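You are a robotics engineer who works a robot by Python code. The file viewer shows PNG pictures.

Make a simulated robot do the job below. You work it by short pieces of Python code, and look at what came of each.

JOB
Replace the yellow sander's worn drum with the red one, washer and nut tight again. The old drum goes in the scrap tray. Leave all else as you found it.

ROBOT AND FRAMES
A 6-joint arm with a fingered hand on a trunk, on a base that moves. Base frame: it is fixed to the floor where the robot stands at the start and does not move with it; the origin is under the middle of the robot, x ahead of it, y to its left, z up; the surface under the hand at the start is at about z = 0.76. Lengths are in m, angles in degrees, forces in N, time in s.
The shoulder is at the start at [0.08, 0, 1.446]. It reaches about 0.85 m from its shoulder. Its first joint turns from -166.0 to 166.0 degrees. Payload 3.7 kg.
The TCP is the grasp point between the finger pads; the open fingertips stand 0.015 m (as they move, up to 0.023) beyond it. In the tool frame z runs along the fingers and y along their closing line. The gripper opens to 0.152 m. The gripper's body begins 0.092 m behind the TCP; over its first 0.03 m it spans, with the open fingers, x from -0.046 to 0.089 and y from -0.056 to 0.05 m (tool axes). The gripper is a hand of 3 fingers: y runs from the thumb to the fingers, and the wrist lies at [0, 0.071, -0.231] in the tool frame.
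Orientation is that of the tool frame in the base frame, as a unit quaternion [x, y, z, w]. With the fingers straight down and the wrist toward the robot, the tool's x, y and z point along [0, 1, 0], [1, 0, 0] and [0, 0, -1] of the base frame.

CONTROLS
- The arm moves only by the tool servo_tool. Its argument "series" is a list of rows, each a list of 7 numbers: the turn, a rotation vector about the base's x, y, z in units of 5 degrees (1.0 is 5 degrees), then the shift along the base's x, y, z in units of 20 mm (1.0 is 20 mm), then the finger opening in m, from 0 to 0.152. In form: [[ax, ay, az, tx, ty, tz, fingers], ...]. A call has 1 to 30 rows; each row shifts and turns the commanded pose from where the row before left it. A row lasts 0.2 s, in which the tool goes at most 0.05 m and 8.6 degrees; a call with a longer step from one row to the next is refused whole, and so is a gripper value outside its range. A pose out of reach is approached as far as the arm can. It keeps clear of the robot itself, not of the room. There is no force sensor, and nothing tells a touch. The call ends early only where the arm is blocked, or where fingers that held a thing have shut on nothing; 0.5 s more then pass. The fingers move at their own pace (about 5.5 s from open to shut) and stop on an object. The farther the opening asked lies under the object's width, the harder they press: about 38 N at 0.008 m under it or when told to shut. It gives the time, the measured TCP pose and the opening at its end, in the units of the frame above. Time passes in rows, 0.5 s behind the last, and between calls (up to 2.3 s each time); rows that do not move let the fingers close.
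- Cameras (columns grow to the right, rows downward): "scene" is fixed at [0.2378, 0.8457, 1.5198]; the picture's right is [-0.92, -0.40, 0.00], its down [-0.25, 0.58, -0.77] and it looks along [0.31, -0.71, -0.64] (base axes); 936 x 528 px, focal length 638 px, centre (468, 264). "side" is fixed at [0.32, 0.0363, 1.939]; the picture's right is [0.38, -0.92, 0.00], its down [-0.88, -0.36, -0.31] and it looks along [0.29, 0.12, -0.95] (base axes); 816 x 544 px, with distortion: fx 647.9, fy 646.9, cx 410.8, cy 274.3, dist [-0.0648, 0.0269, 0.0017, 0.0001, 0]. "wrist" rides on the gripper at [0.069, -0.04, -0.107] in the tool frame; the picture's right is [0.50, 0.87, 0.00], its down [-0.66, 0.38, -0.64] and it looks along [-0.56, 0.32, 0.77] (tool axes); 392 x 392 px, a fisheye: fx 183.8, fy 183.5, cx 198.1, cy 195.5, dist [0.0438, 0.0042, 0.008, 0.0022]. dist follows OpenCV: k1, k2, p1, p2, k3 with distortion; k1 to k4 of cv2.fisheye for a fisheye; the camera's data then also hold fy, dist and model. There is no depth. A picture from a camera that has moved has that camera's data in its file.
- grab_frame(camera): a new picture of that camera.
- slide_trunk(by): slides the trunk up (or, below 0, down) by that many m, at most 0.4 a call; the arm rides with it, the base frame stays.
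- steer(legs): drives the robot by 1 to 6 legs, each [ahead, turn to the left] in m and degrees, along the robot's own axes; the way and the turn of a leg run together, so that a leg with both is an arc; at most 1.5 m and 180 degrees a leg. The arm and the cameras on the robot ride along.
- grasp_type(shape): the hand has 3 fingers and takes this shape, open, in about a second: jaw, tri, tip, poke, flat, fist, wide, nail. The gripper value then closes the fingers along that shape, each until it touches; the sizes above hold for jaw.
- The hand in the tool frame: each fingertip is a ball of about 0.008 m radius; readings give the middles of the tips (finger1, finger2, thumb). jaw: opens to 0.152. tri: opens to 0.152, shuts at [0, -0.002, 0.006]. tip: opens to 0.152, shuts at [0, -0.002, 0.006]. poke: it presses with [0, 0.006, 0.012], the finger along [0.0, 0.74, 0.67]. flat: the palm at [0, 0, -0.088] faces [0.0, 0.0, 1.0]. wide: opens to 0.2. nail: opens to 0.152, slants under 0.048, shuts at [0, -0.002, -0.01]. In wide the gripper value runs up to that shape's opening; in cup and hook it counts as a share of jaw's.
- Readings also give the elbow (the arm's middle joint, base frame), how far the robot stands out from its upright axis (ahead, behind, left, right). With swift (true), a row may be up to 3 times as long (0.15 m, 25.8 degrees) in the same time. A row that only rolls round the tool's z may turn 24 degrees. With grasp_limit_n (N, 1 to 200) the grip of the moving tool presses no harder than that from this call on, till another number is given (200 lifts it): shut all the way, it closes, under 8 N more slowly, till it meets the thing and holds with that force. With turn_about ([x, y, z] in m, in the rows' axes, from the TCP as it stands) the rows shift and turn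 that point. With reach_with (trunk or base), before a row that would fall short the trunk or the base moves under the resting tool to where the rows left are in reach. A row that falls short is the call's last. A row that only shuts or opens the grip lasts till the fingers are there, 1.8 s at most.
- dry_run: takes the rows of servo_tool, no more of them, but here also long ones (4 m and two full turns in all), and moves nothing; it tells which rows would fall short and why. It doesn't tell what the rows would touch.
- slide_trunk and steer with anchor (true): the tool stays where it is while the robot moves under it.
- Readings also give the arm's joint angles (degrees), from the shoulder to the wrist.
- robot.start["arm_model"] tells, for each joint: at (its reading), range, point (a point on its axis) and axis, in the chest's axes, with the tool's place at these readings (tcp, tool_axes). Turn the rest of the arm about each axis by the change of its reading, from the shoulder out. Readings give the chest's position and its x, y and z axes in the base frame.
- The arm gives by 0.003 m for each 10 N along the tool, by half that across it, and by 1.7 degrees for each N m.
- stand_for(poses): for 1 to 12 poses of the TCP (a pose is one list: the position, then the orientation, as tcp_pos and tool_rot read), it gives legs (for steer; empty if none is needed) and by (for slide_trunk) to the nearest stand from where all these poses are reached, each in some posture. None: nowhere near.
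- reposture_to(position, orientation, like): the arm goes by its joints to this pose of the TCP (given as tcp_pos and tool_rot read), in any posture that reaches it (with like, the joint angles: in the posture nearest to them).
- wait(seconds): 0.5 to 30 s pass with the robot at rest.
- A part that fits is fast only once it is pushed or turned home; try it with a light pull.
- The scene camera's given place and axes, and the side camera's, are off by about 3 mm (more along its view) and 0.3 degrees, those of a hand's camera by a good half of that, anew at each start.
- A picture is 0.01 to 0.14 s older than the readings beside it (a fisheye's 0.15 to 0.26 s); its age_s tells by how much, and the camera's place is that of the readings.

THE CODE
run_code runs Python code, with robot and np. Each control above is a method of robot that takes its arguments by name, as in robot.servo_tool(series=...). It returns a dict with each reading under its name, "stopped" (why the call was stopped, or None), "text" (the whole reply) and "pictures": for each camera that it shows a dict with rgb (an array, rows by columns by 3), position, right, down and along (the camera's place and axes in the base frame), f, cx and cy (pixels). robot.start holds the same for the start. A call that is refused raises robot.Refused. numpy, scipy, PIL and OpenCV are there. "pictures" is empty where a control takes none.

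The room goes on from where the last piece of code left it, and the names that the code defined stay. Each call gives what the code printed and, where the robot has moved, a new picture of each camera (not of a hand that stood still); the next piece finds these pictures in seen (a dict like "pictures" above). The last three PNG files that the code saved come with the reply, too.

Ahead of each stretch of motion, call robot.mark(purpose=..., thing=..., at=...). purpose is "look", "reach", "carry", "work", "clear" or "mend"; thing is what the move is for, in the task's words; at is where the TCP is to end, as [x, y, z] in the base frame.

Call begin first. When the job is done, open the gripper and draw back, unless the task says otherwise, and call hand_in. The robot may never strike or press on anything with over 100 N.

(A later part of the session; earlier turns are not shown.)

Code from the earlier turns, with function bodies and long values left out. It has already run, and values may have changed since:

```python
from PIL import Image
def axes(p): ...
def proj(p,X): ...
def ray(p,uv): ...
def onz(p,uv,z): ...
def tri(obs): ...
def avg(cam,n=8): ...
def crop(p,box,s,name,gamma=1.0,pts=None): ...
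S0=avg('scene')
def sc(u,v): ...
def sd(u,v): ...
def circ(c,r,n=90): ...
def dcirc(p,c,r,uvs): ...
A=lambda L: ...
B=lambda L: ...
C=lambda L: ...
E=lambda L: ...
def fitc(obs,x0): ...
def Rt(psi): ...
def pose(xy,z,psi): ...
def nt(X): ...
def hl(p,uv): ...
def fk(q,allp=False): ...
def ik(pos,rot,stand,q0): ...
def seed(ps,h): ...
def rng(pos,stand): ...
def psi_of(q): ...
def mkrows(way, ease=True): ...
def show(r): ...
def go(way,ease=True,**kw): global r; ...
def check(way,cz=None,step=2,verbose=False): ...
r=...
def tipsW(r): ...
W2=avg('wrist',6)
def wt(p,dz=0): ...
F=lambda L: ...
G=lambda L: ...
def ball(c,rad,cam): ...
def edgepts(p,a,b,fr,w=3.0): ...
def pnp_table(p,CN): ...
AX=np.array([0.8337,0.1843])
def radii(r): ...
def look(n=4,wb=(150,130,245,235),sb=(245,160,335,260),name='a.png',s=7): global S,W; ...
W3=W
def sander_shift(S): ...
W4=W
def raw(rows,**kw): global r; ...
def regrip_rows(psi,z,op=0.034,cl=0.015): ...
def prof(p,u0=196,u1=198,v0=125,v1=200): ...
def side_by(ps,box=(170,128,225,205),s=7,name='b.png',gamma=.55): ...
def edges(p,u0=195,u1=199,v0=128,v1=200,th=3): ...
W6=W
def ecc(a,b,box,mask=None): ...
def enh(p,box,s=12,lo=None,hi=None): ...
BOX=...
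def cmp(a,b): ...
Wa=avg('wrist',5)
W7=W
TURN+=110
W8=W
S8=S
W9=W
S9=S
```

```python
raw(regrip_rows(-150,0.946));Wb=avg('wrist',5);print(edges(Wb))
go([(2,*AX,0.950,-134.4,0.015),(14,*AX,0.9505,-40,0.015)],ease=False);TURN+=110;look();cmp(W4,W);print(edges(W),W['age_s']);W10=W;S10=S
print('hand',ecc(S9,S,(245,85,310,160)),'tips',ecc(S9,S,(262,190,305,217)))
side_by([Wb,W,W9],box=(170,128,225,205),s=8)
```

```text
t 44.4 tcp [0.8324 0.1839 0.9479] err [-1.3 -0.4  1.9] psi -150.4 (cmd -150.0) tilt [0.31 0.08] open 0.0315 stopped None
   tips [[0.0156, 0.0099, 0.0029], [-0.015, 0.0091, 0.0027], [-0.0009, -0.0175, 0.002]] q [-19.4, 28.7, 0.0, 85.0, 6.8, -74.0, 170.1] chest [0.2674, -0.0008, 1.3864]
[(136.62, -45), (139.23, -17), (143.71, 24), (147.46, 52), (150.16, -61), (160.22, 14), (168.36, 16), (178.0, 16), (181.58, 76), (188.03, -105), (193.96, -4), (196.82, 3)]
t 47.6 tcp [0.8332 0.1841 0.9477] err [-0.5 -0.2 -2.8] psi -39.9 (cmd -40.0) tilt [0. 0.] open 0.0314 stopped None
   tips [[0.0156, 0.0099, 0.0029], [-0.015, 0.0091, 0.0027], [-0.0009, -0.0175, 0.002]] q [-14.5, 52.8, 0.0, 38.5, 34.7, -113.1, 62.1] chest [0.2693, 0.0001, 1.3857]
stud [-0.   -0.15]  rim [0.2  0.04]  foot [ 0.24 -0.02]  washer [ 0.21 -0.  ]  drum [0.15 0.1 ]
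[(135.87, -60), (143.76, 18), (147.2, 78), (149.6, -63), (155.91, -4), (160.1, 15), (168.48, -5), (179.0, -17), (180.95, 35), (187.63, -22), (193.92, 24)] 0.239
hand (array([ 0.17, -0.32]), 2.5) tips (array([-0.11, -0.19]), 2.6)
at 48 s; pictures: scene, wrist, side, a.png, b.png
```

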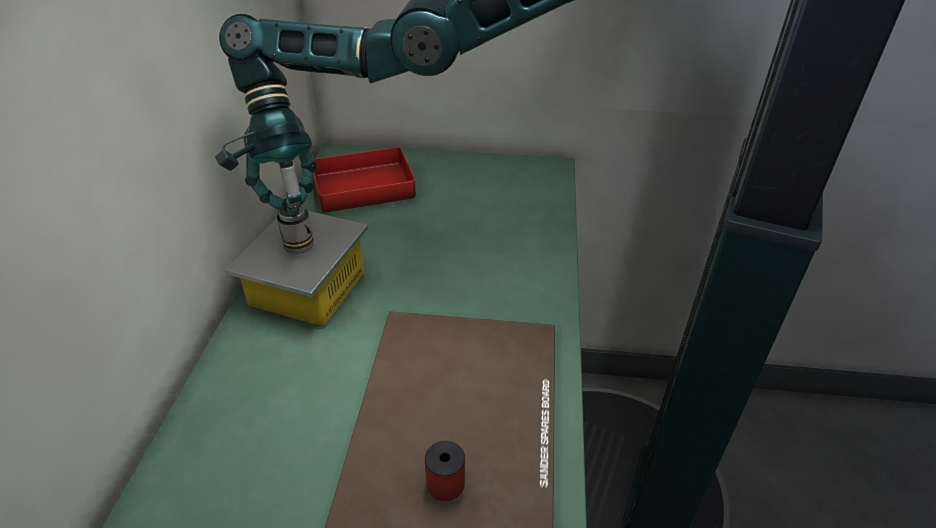

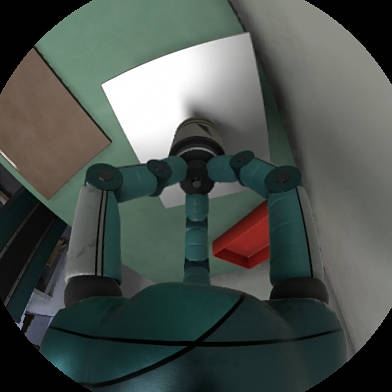

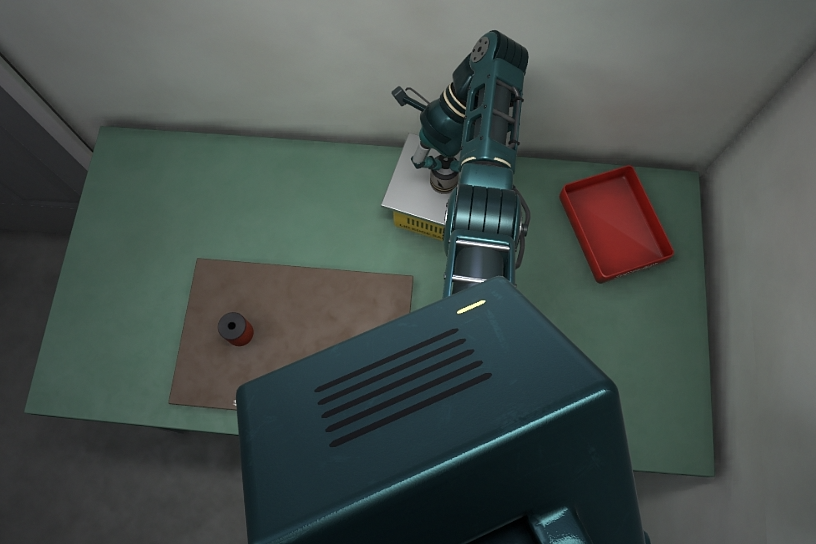

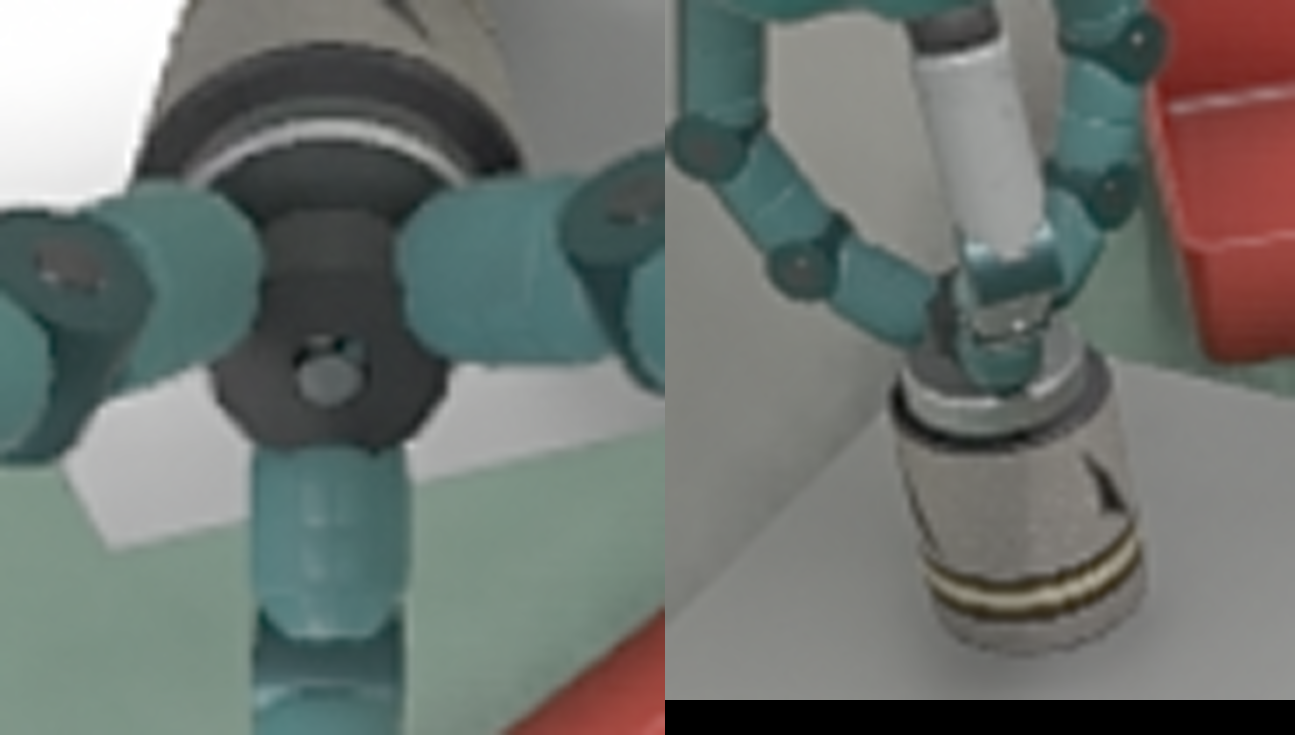

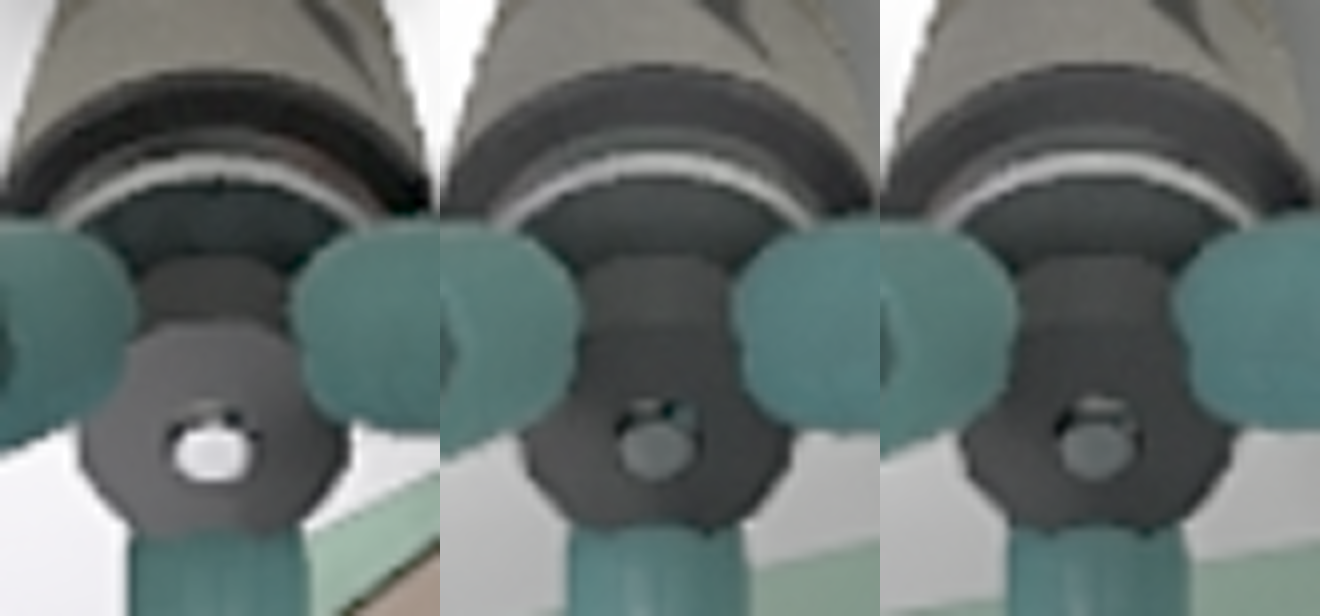

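```python
raw([[0,0,0,0,0,0,0.034]]);print(radii(r));look();print(edges(W),W['age_s'])
```

```text
t 48.3 tcp [0.8327 0.1847 0.9496] err [-1.   0.4 -0.9] psi -40.1 (cmd -40.0) tilt [-0.05  0.1 ] open 0.0333 stopped None
   tips [[0.0178, 0.0104, 0.0037], [-0.0183, 0.0106, 0.0041], [-0.0005, -0.0185, 0.0029]] q [-14.5, 52.9, 0.0, 38.7, 34.8, -113.2, 62.4] chest [0.2683, 0.0002, 1.3869]
(array([20.6, 21.1, 18.5]), array([ 1. , -1.3]))
[(135.77, -49), (138.07, -12), (143.21, 12), (146.69, 61), (149.12, -51), (155.95, -4), (159.75, 9), (167.38, -5), (176.87, -15), (180.54, 18), (186.72, -31), (193.96, 27)] 0.254
at 48 s; pictures: scene, wrist, side, a.png
```

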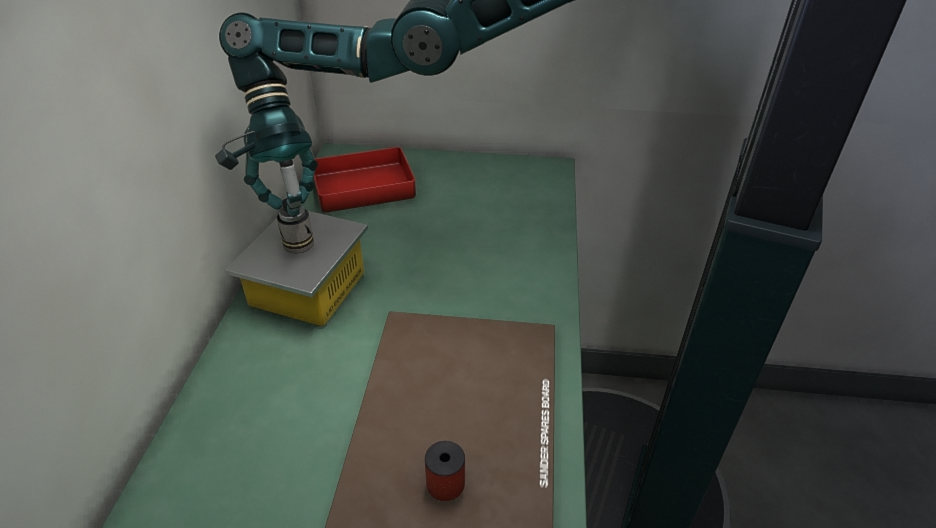

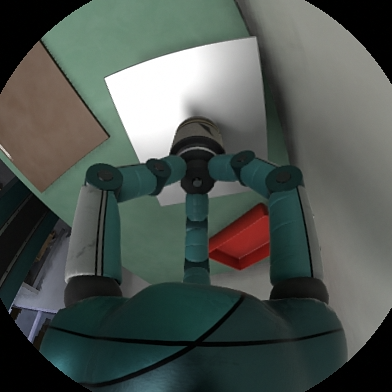

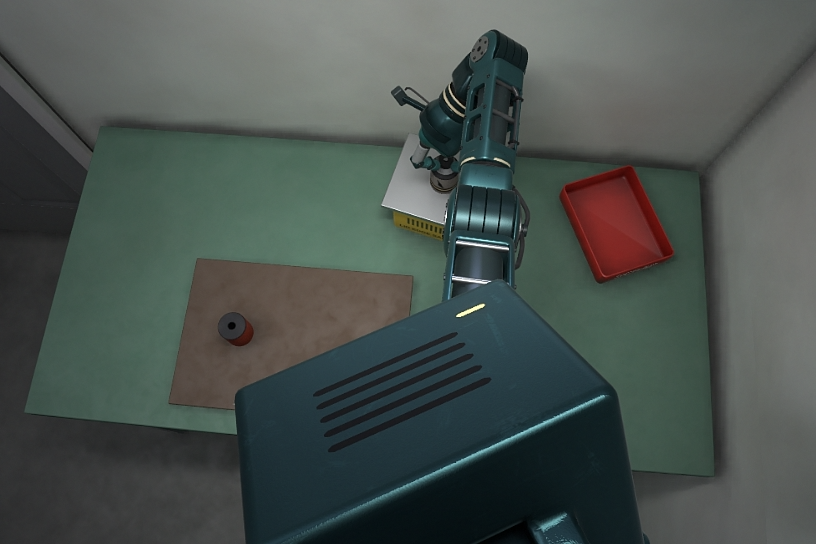

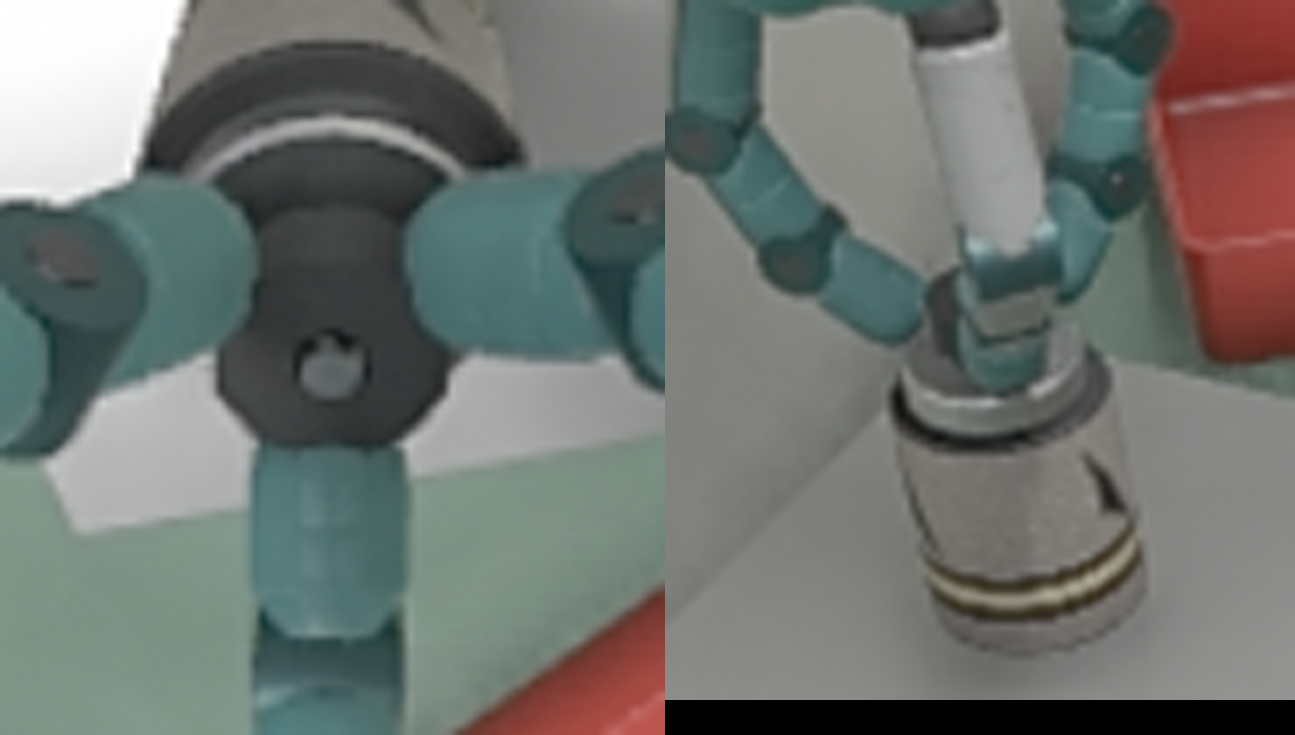

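```python
raw([[0,0,0,0,0,0,0.042]]);print(radii(r));look();print(edges(W),W['age_s'])
```

```text
t 49.0 tcp [0.8322 0.1851 0.9496] err [-1.5  0.8 -0.9] psi -40.2 (cmd -40.0) tilt [-0.15  0.06] open 0.0401 stopped None
   tips [[0.0193, 0.0114, 0.003], [-0.0194, 0.0107, 0.0026], [-0.0001, -0.0215, 0.0031]] q [-14.5, 52.8, 0.0, 38.9, 34.9, -113.2, 62.6] chest [0.268, 0.0004, 1.3869]
(array([22.4, 22.2, 21.5]), array([ 0.5, -0.2]))
[(135.85, -57), (143.55, 14), (146.94, 76), (149.45, -46), (167.38, -5), (176.95, 25), (180.78, 18), (186.56, -18), (195.11, 15)] 0.252
at 49 s; pictures: scene, wrist, side, a.png
```

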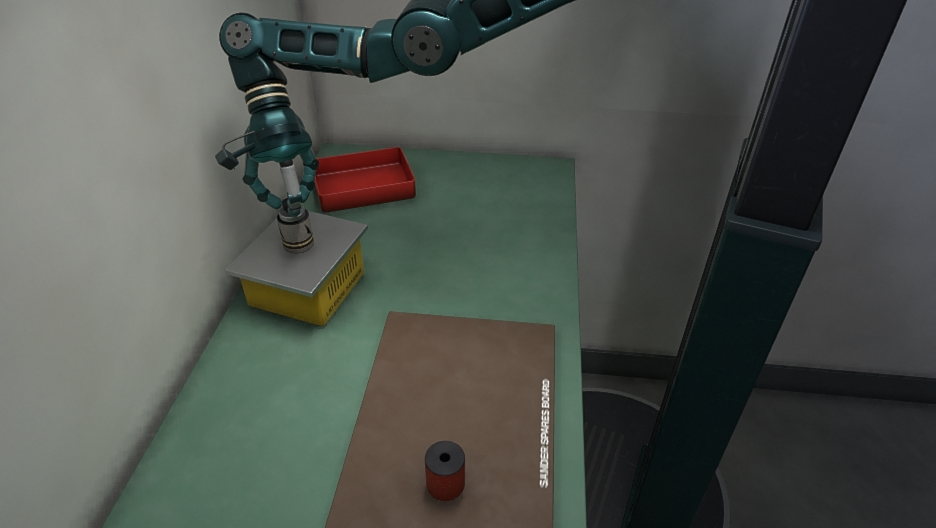

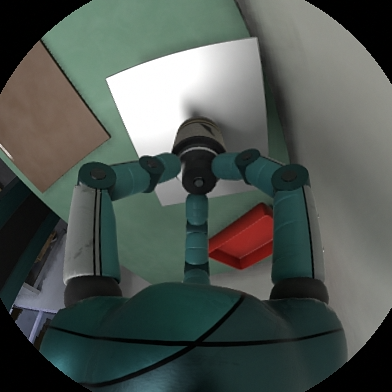

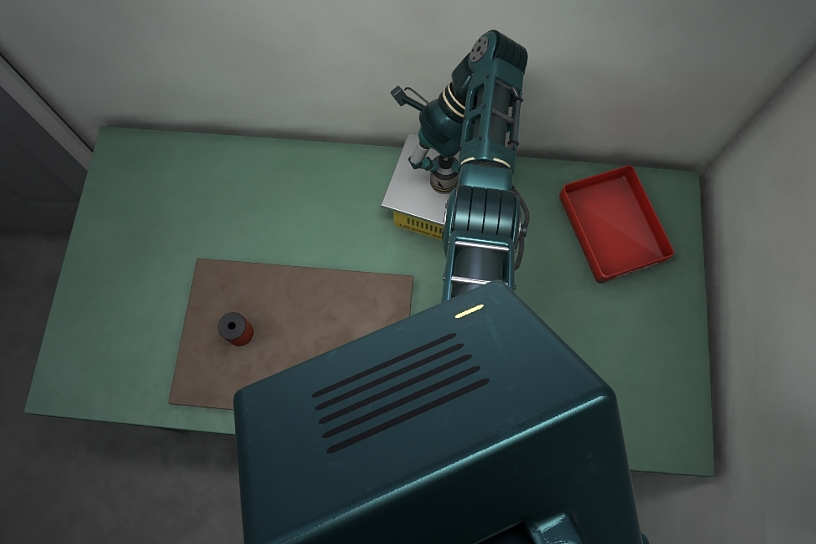

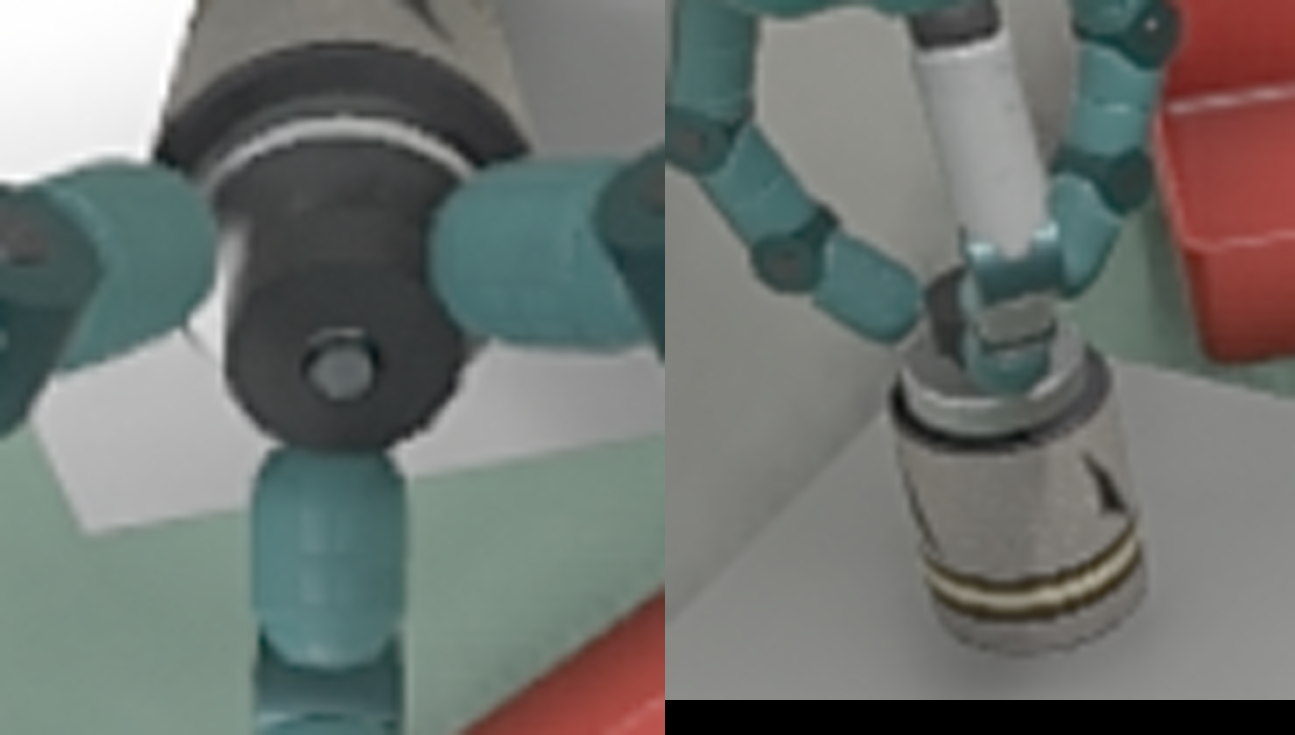

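```python
AX=np.array([0.8348,0.1840])
raw(regrip_rows(-150,0.948,op=0.05)[:-1]);print(radii(r));look();print(edges(W),W['age_s']);print(edges(W2));W11=W
```

```text
t 51.6 tcp [0.8331 0.1832 0.9468] err [-1.7 -0.8 -1.2] psi -150.0 (cmd -150.0) tilt [-0.14  0.21] open 0.0506 stopped None
   tips [[0.0278, 0.0164, 0.0055], [-0.0279, 0.0159, 0.0059], [0.0, -0.033, 0.0057]] q [-19.3, 29.1, 0.0, 84.6, 7.3, -74.3, 169.9] chest [0.268, 0.0006, 1.3868]
(array([32.3, 32.1, 33. ]), array([0.5, 0.2]))
[(136.23, -40), (138.86, -20), (143.67, 26), (147.3, 82), (149.65, -57), (158.1, -3), (159.89, -5), (168.12, 14), (178.0, -10), (181.04, 42), (187.9, -69), (196.2, 47)] 0.244
[(135.24, -34), (137.97, -27), (142.53, 17), (146.25, 88), (148.5, -60), (166.15, 34), (179.44, 71), (185.99, -45), (194.16, -19), (197.04, 5)]
at 52 s; pictures: scene, wrist, side, a.png
```

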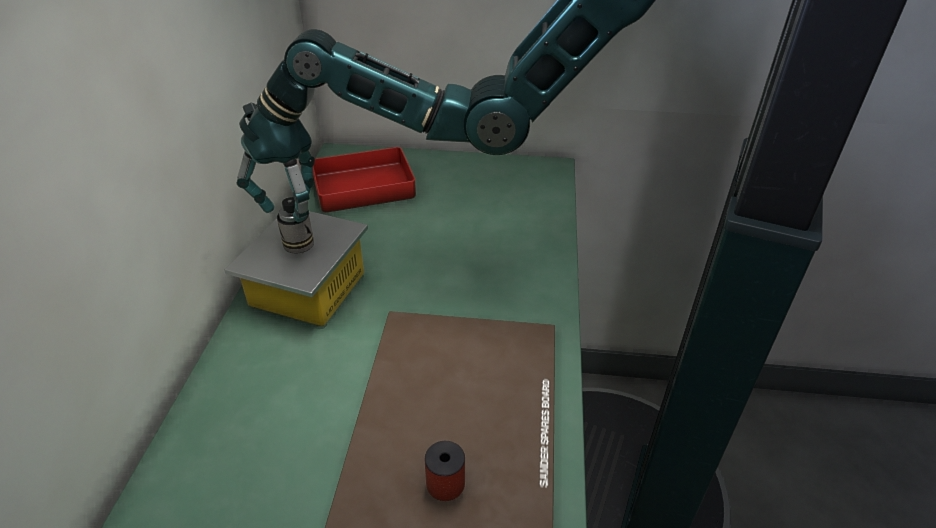

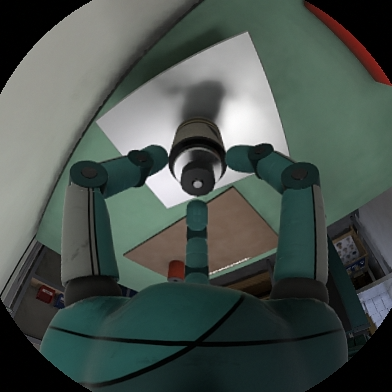

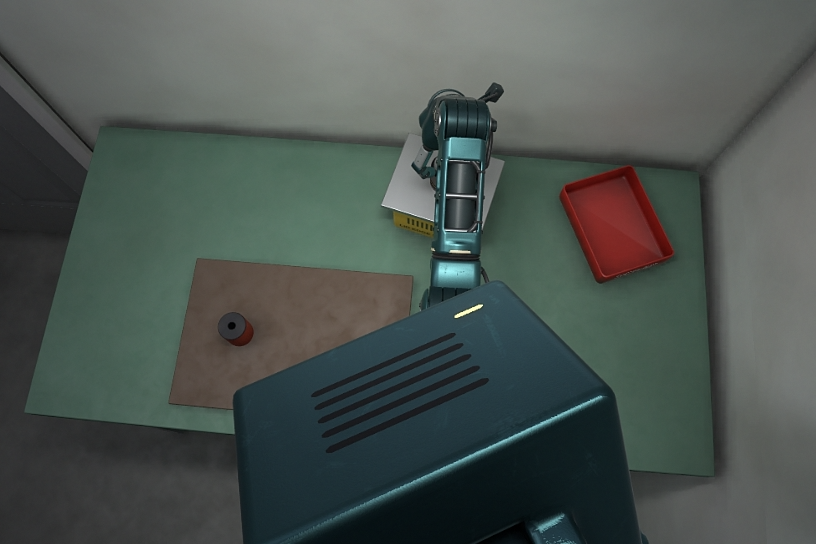

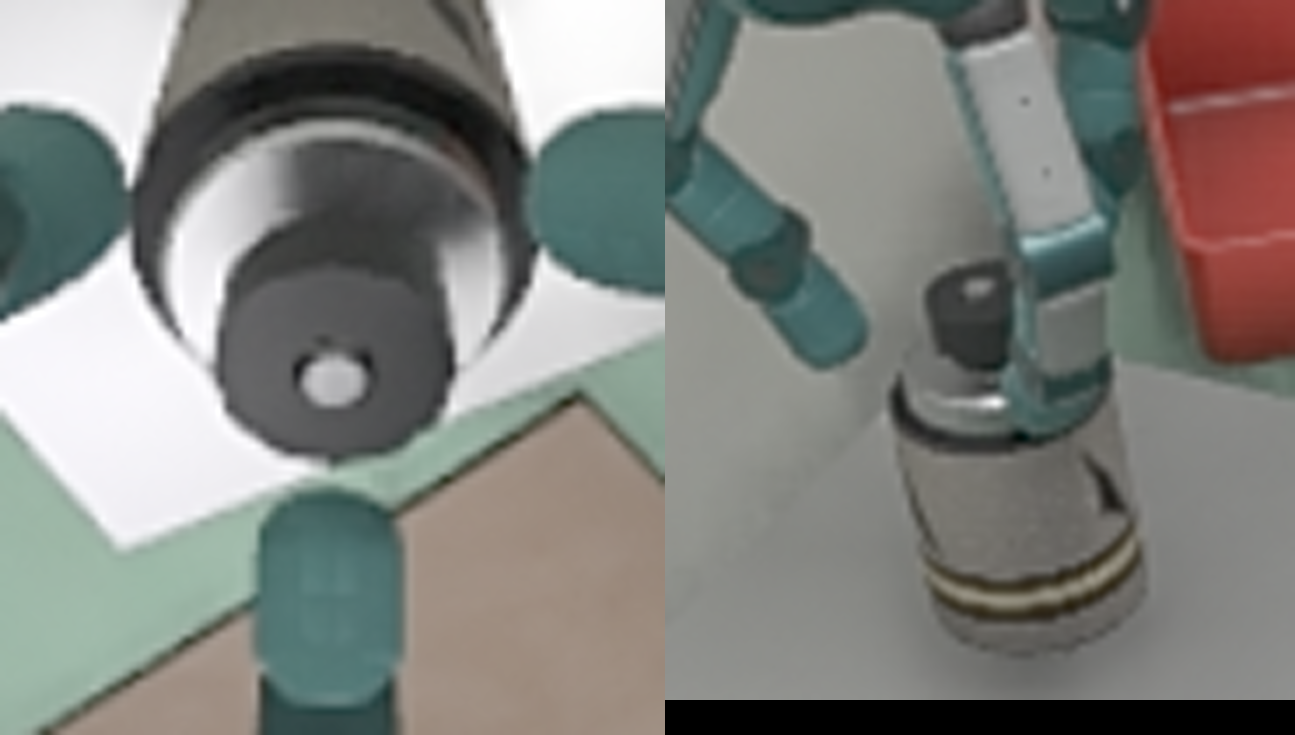

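```python
def stroke_rows(p0,p1,dz0,dz1,g=0.015):
    n=int(np.ceil(abs(p1-p0)/8.4));a=(p1-p0)/n/5
    return [[0,0,a,0,0,dz0/(n-3)/.02,g]]*(n-3)+[[0,0,a,0,0,dz1/3/.02,g]]*3
raw([[0,0,0,0,0,0,0.015]]*2+stroke_rows(-150,-40,0.0005,0.0025));print(radii(r));look();print(edges(W),W['age_s']);W12=W
```

```text
t 55.9 tcp [0.8342 0.1842 0.9467] err [-0.6  0.2 -4.3] psi -40.1 (cmd -40.0) tilt [0.01 0.26] open 0.0264 stopped None
   tips [[0.0155, 0.0091, 0.0056], [-0.0153, 0.0094, 0.0038], [0.0005, -0.017, 0.0046]] q [-14.4, 53.0, 0.0, 37.9, 34.7, -112.6, 61.8] chest [0.2691, -0.0011, 1.3866]
(array([18. , 17.9, 17. ]), array([ 0.5, -0.4]))
[(136.54, -29), (139.19, -6), (143.58, 15), (147.12, 81), (149.56, -61), (156.14, -5), (161.23, 15), (169.67, -4), (179.62, -21), (181.75, 57), (188.78, -19), (197.71, 29)] 0.23
at 56 s; pictures: scene, wrist, side, a.png
```

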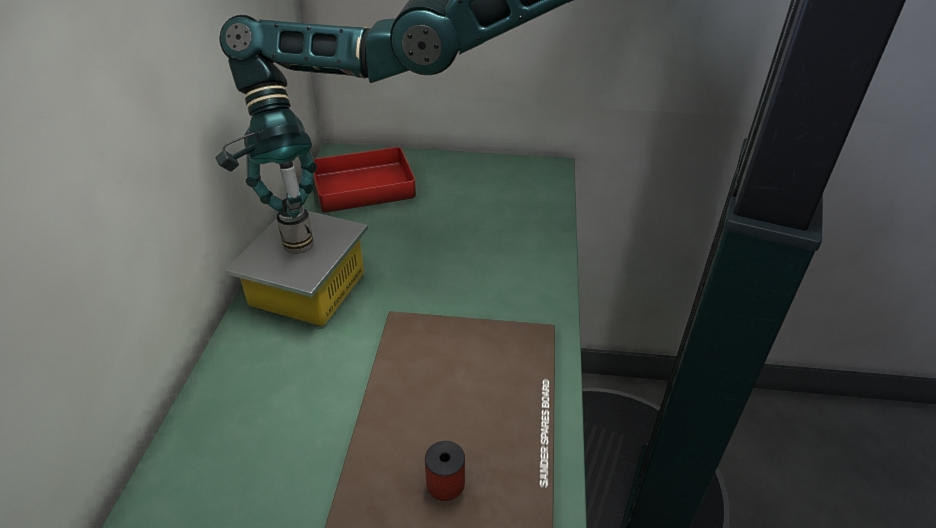

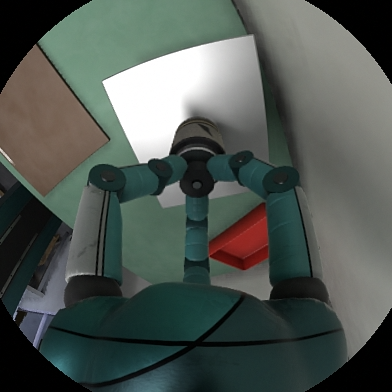

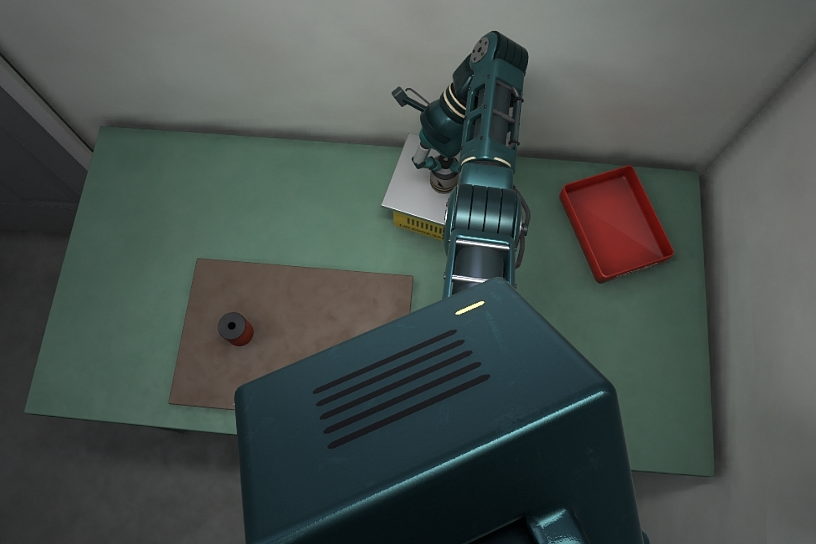

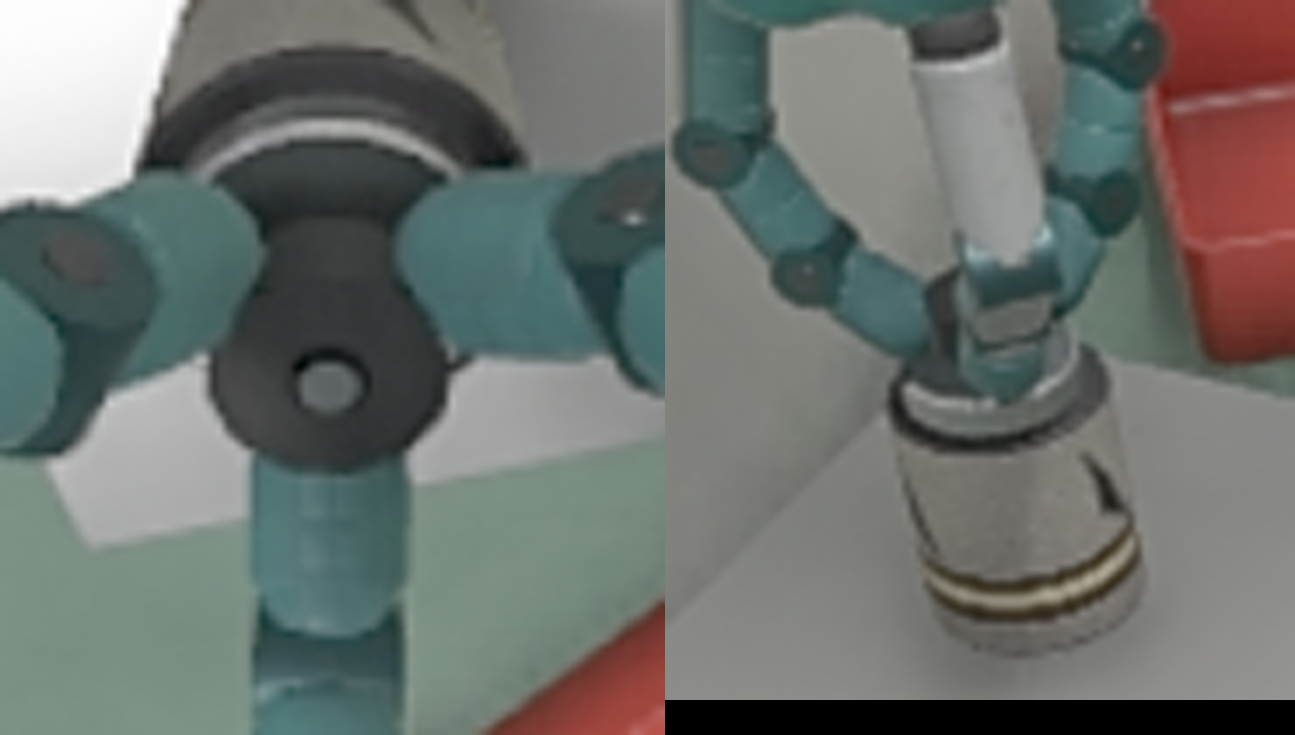

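```python
def cycle(z,p0=-150,p1=-40,dz0=0.001,dz1=0.0025,op=0.042):
    rr=regrip_rows(p0,z,op=op)
    rr=[rr[0]]+rr[:-2]+[rr[-1]]*2
    return raw(rr+stroke_rows(p0,p1,dz0,dz1))
cycle(0.9495);print(radii(r));look();print(edges(W),W['age_s']);W13=W
```

```text
t 63.4 tcp [0.8322 0.1851 0.9477] err [-2.6  1.1 -5.3] psi -39.9 (cmd -40.0) tilt [-0.3   0.11] open 0.0224 stopped None
   tips [[0.0155, 0.0091, 0.0056], [-0.017, 0.0102, 0.0053], [-0.0003, -0.0148, 0.0049]] q [-14.5, 52.9, 0.0, 38.3, 34.9, -113.0, 62.2] chest [0.2696, 0.0014, 1.3867]
(array([18. , 19.8, 14.8]), array([ 1.4, -2.6]))
[(138.0, -60), (140.91, -8), (144.89, 29), (148.51, 39), (150.89, -85), (152.91, 6), (156.23, -4), (158.89, -5), (162.94, 12), (171.22, -6), (183.22, 58), (189.33, -27)] 0.24
at 63 s; pictures: scene, wrist, side, a.png
```

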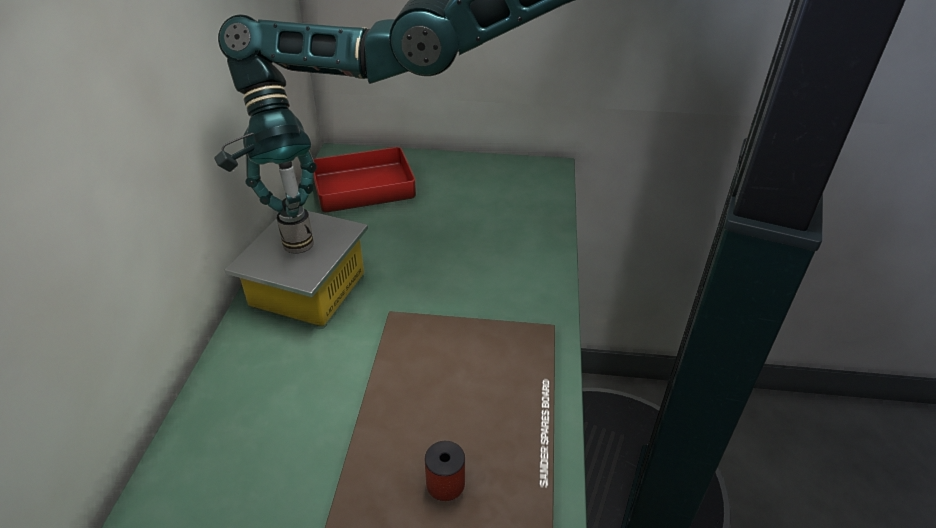

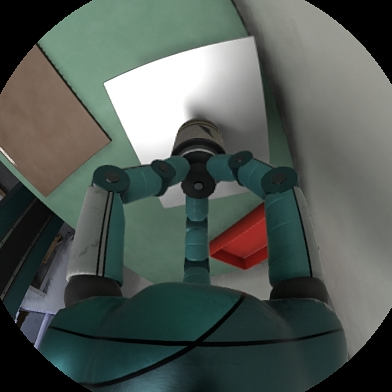

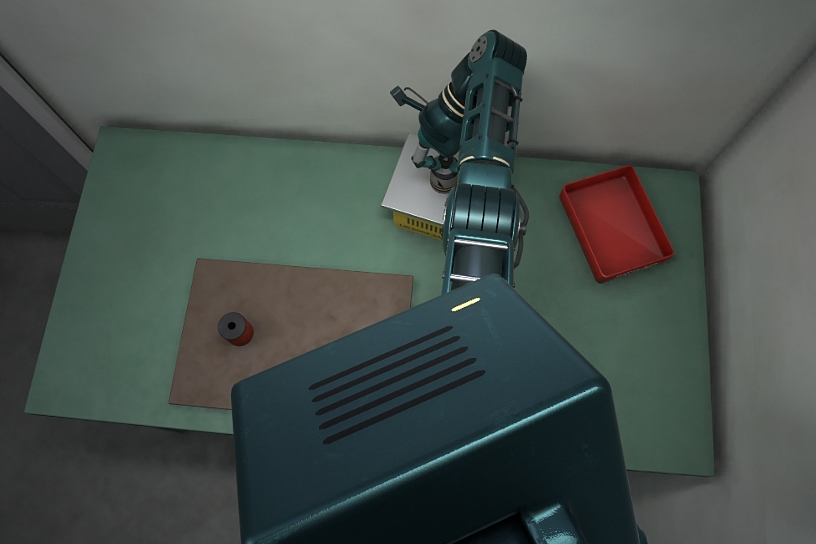

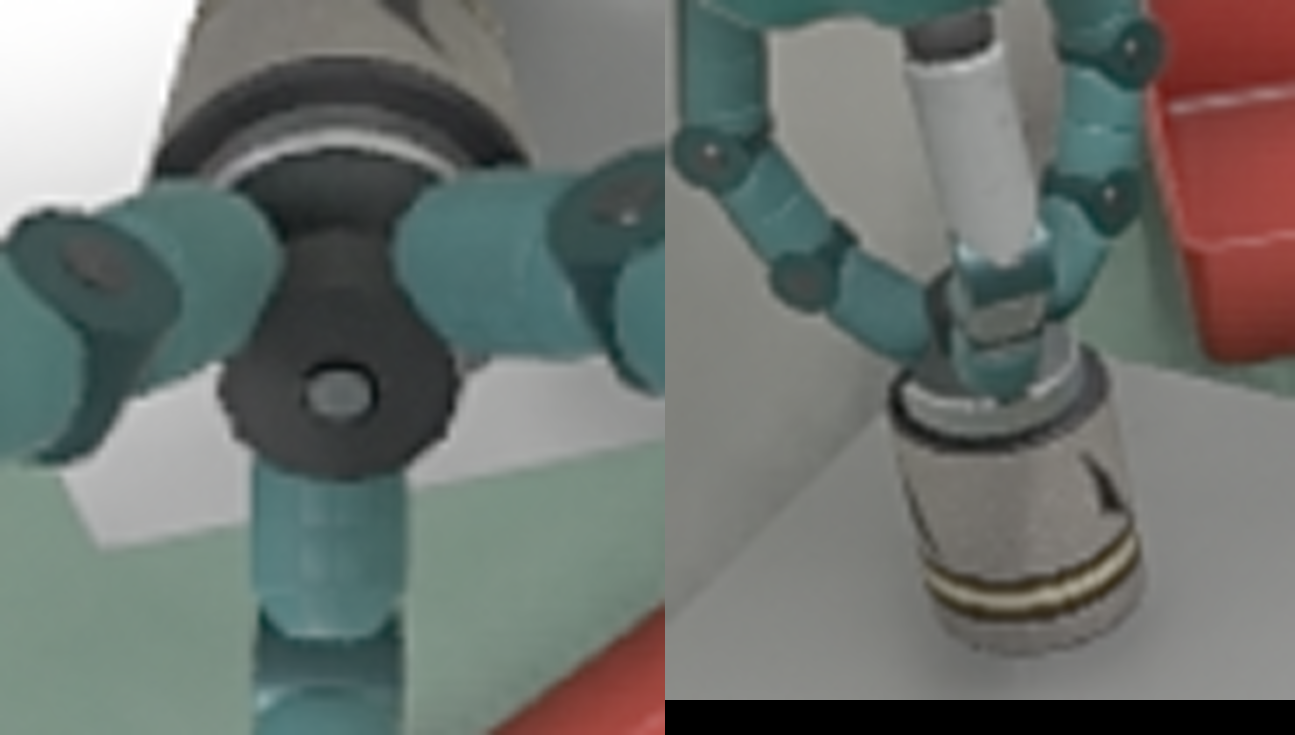

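```python
cycle(0.9505,op=0.046,dz1=0.002);print(radii(r));look();print(edges(W),W['age_s']);W14=W;print(sander_shift(S))
```

```text
t 71.0 tcp [0.8319 0.1845 0.9473] err [-2.9  0.5 -6.2] psi -39.9 (cmd -40.0) tilt [-0.35  0.21] open 0.0224 stopped None
   tips [[0.0155, 0.0091, 0.0056], [-0.0145, 0.0094, 0.0053], [0.0004, -0.0166, 0.0049]] q [-14.3, 52.9, 0.0, 38.5, 35.0, -113.3, 62.0] chest [0.2692, 0.0023, 1.3865]
(array([18. , 17.3, 16.6]), array([ 0.8, -0.1]))
[(135.82, -50), (138.09, -10), (142.56, 14), (146.09, 81), (148.45, -55), (156.14, -6), (160.46, 10), (168.51, -3), (180.58, 41), (186.84, -35), (189.29, 4), (196.7, 23)] 0.233
[[-0.27, -0.08], [-0.08, -0.01], [-0.05, -0.34]]
at 71 s; pictures: scene, wrist, side, a.png
```

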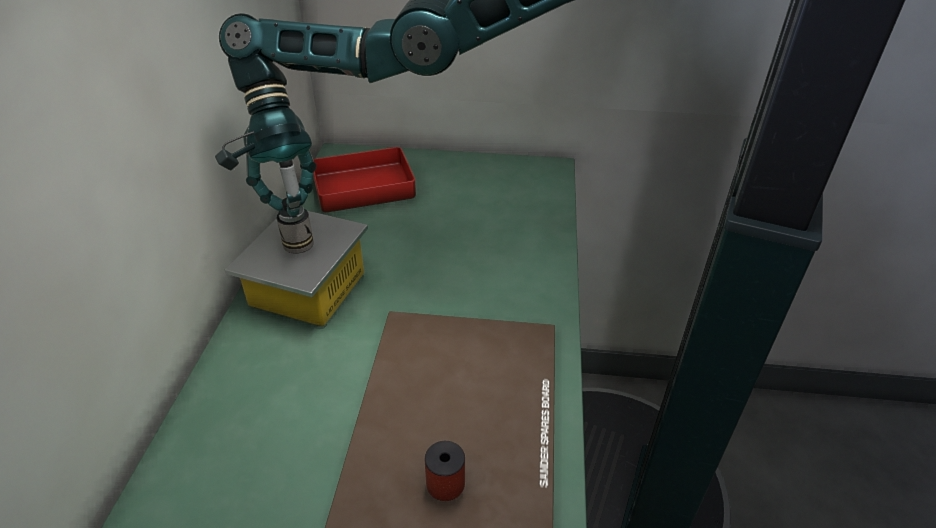

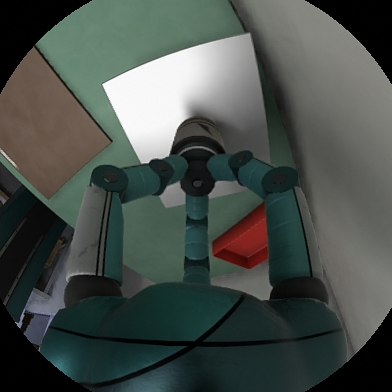

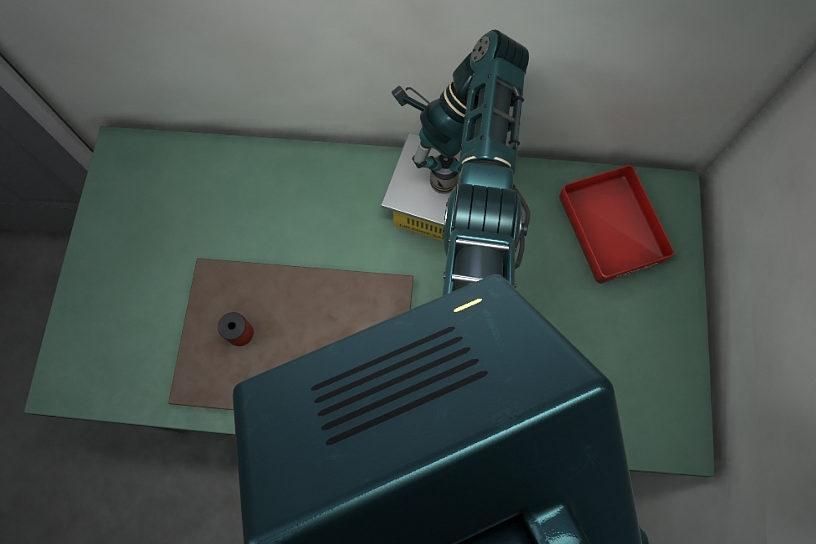

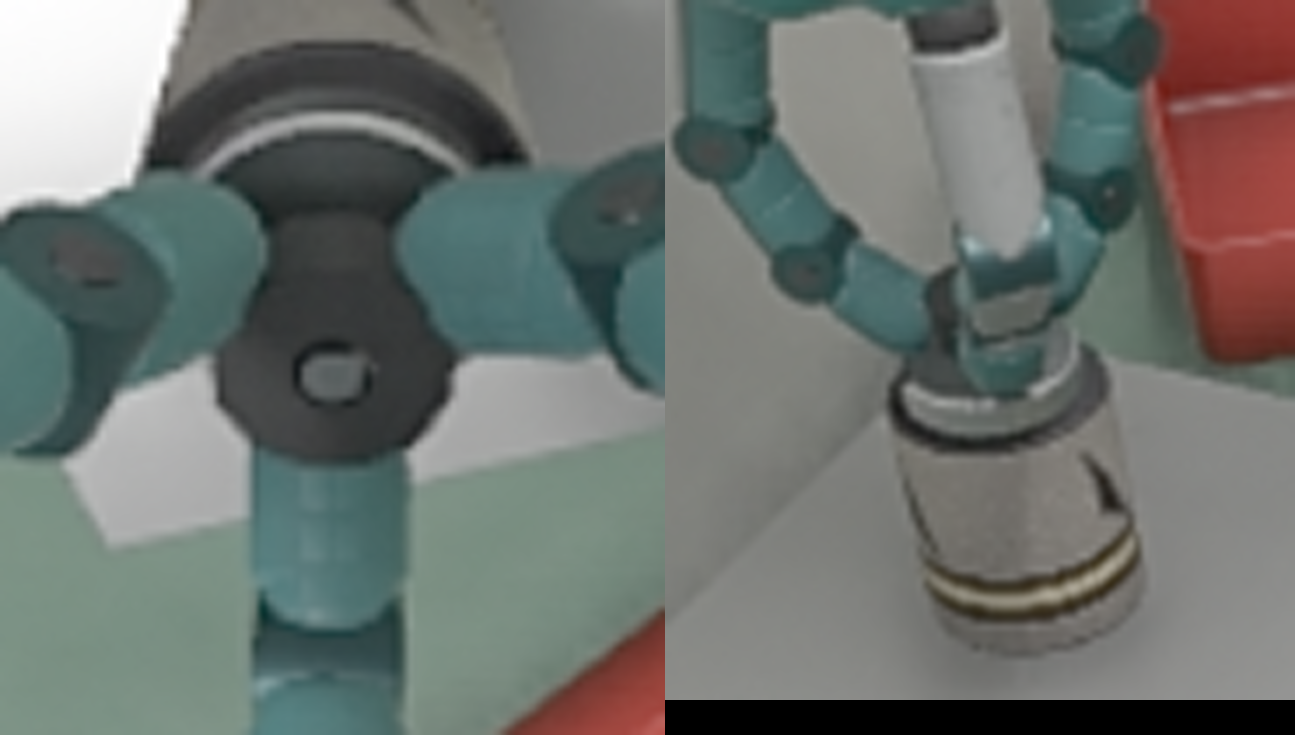

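```python
AX=np.array([0.8344,0.1841])
cycle(0.951,op=0.046,dz0=0.0005,dz1=0.0003);print(radii(r));look();print(edges(W,v1=204),W['age_s']);W15=W
```

```text
t 78.7 tcp [0.8317 0.1843 0.9494] err [-2.7  0.2 -2.4] psi -39.9 (cmd -40.0) tilt [0.16 0.2 ] open 0.0243 stopped None
   tips [[0.0155, 0.0091, 0.0056], [-0.0145, 0.0094, 0.0053], [0.0004, -0.0166, 0.0049]] q [-14.4, 52.9, 0.0, 38.6, 34.7, -113.0, 62.0] chest [0.2678, -0.0006, 1.3864]
(array([18. , 17.3, 16.6]), array([ 0.8, -0.1]))
[(135.68, -37), (138.1, -11), (142.34, 13), (146.0, 87), (148.23, -51), (155.93, -6), (157.9, -4), (160.83, 8), (168.5, -4), (178.0, -16), (180.22, 27), (186.79, -54), (195.42, 22)] 0.242
at 79 s; pictures: scene, wrist, side, a.png
```

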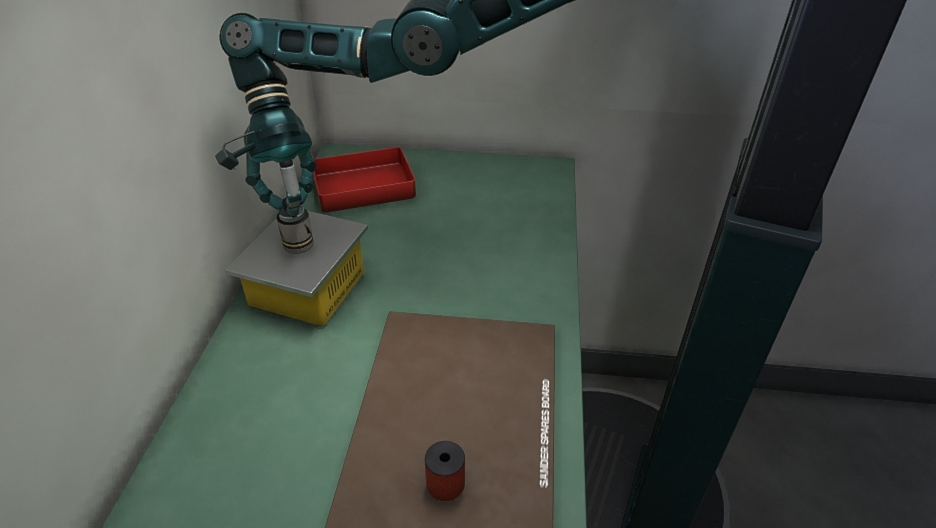

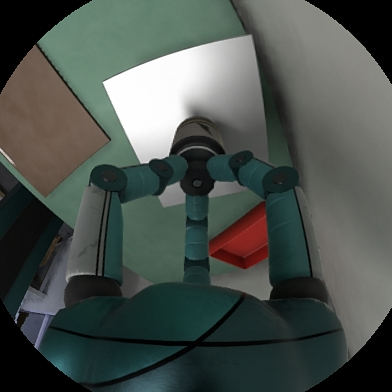

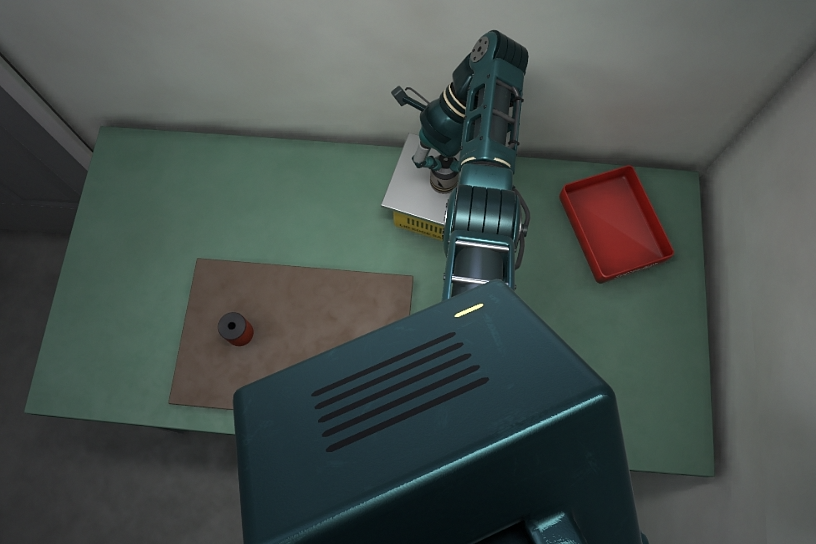

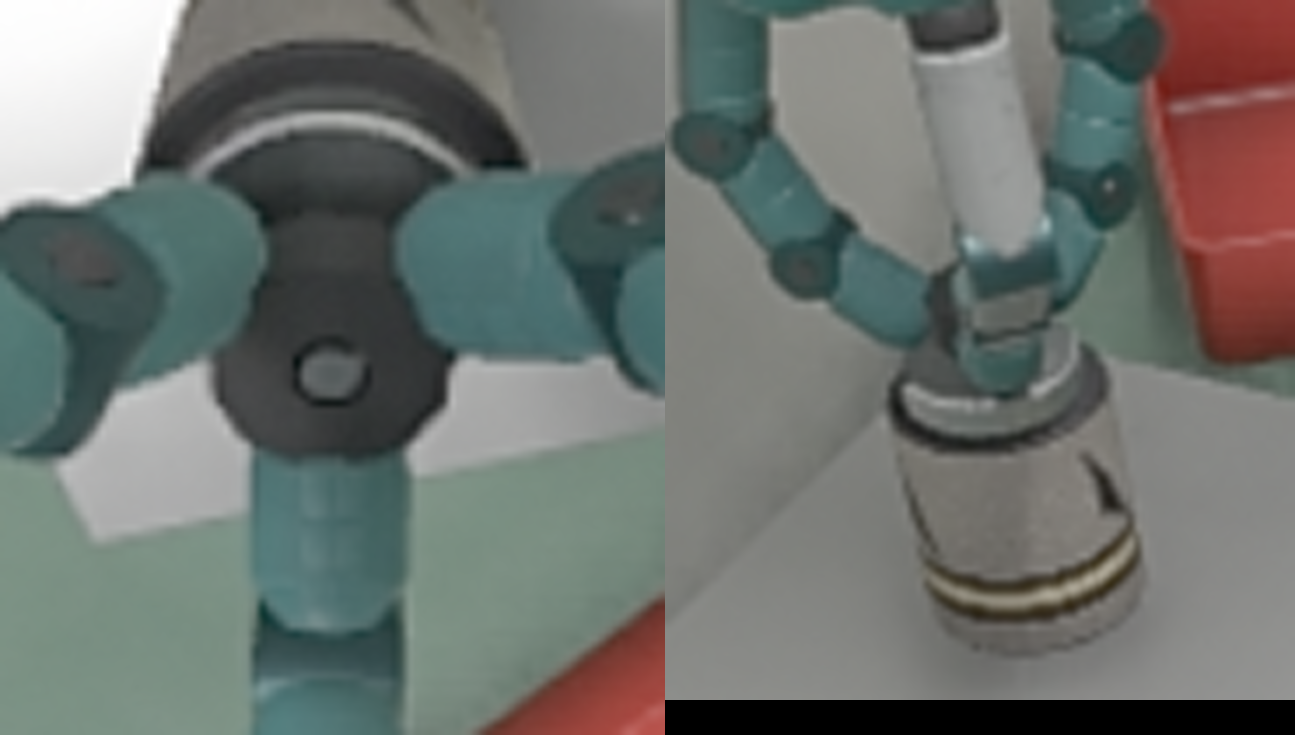

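```python
S15=S
ims=[]
for p in (W9,W10,W12,W13,W14,W15):
    ims.append(enh(p,(177,156,219,203),11,0,60))
Image.fromarray(np.vstack([np.hstack(ims[:3]),np.hstack(ims[3:])])).save('b.png')
side_by([S0,S9,S15],box=(275,190,305,222),s=16,name='c.png',gamma=.5)
cmp(W14,W15)
```

```text
stud [-0.26 -0.38]  rim [-0.08  0.24]  foot [0.08 0.08]  washer [-0.35 -0.15]  drum [-0.32 -0.13]
at 79 s; pictures: b.png, c.png
```

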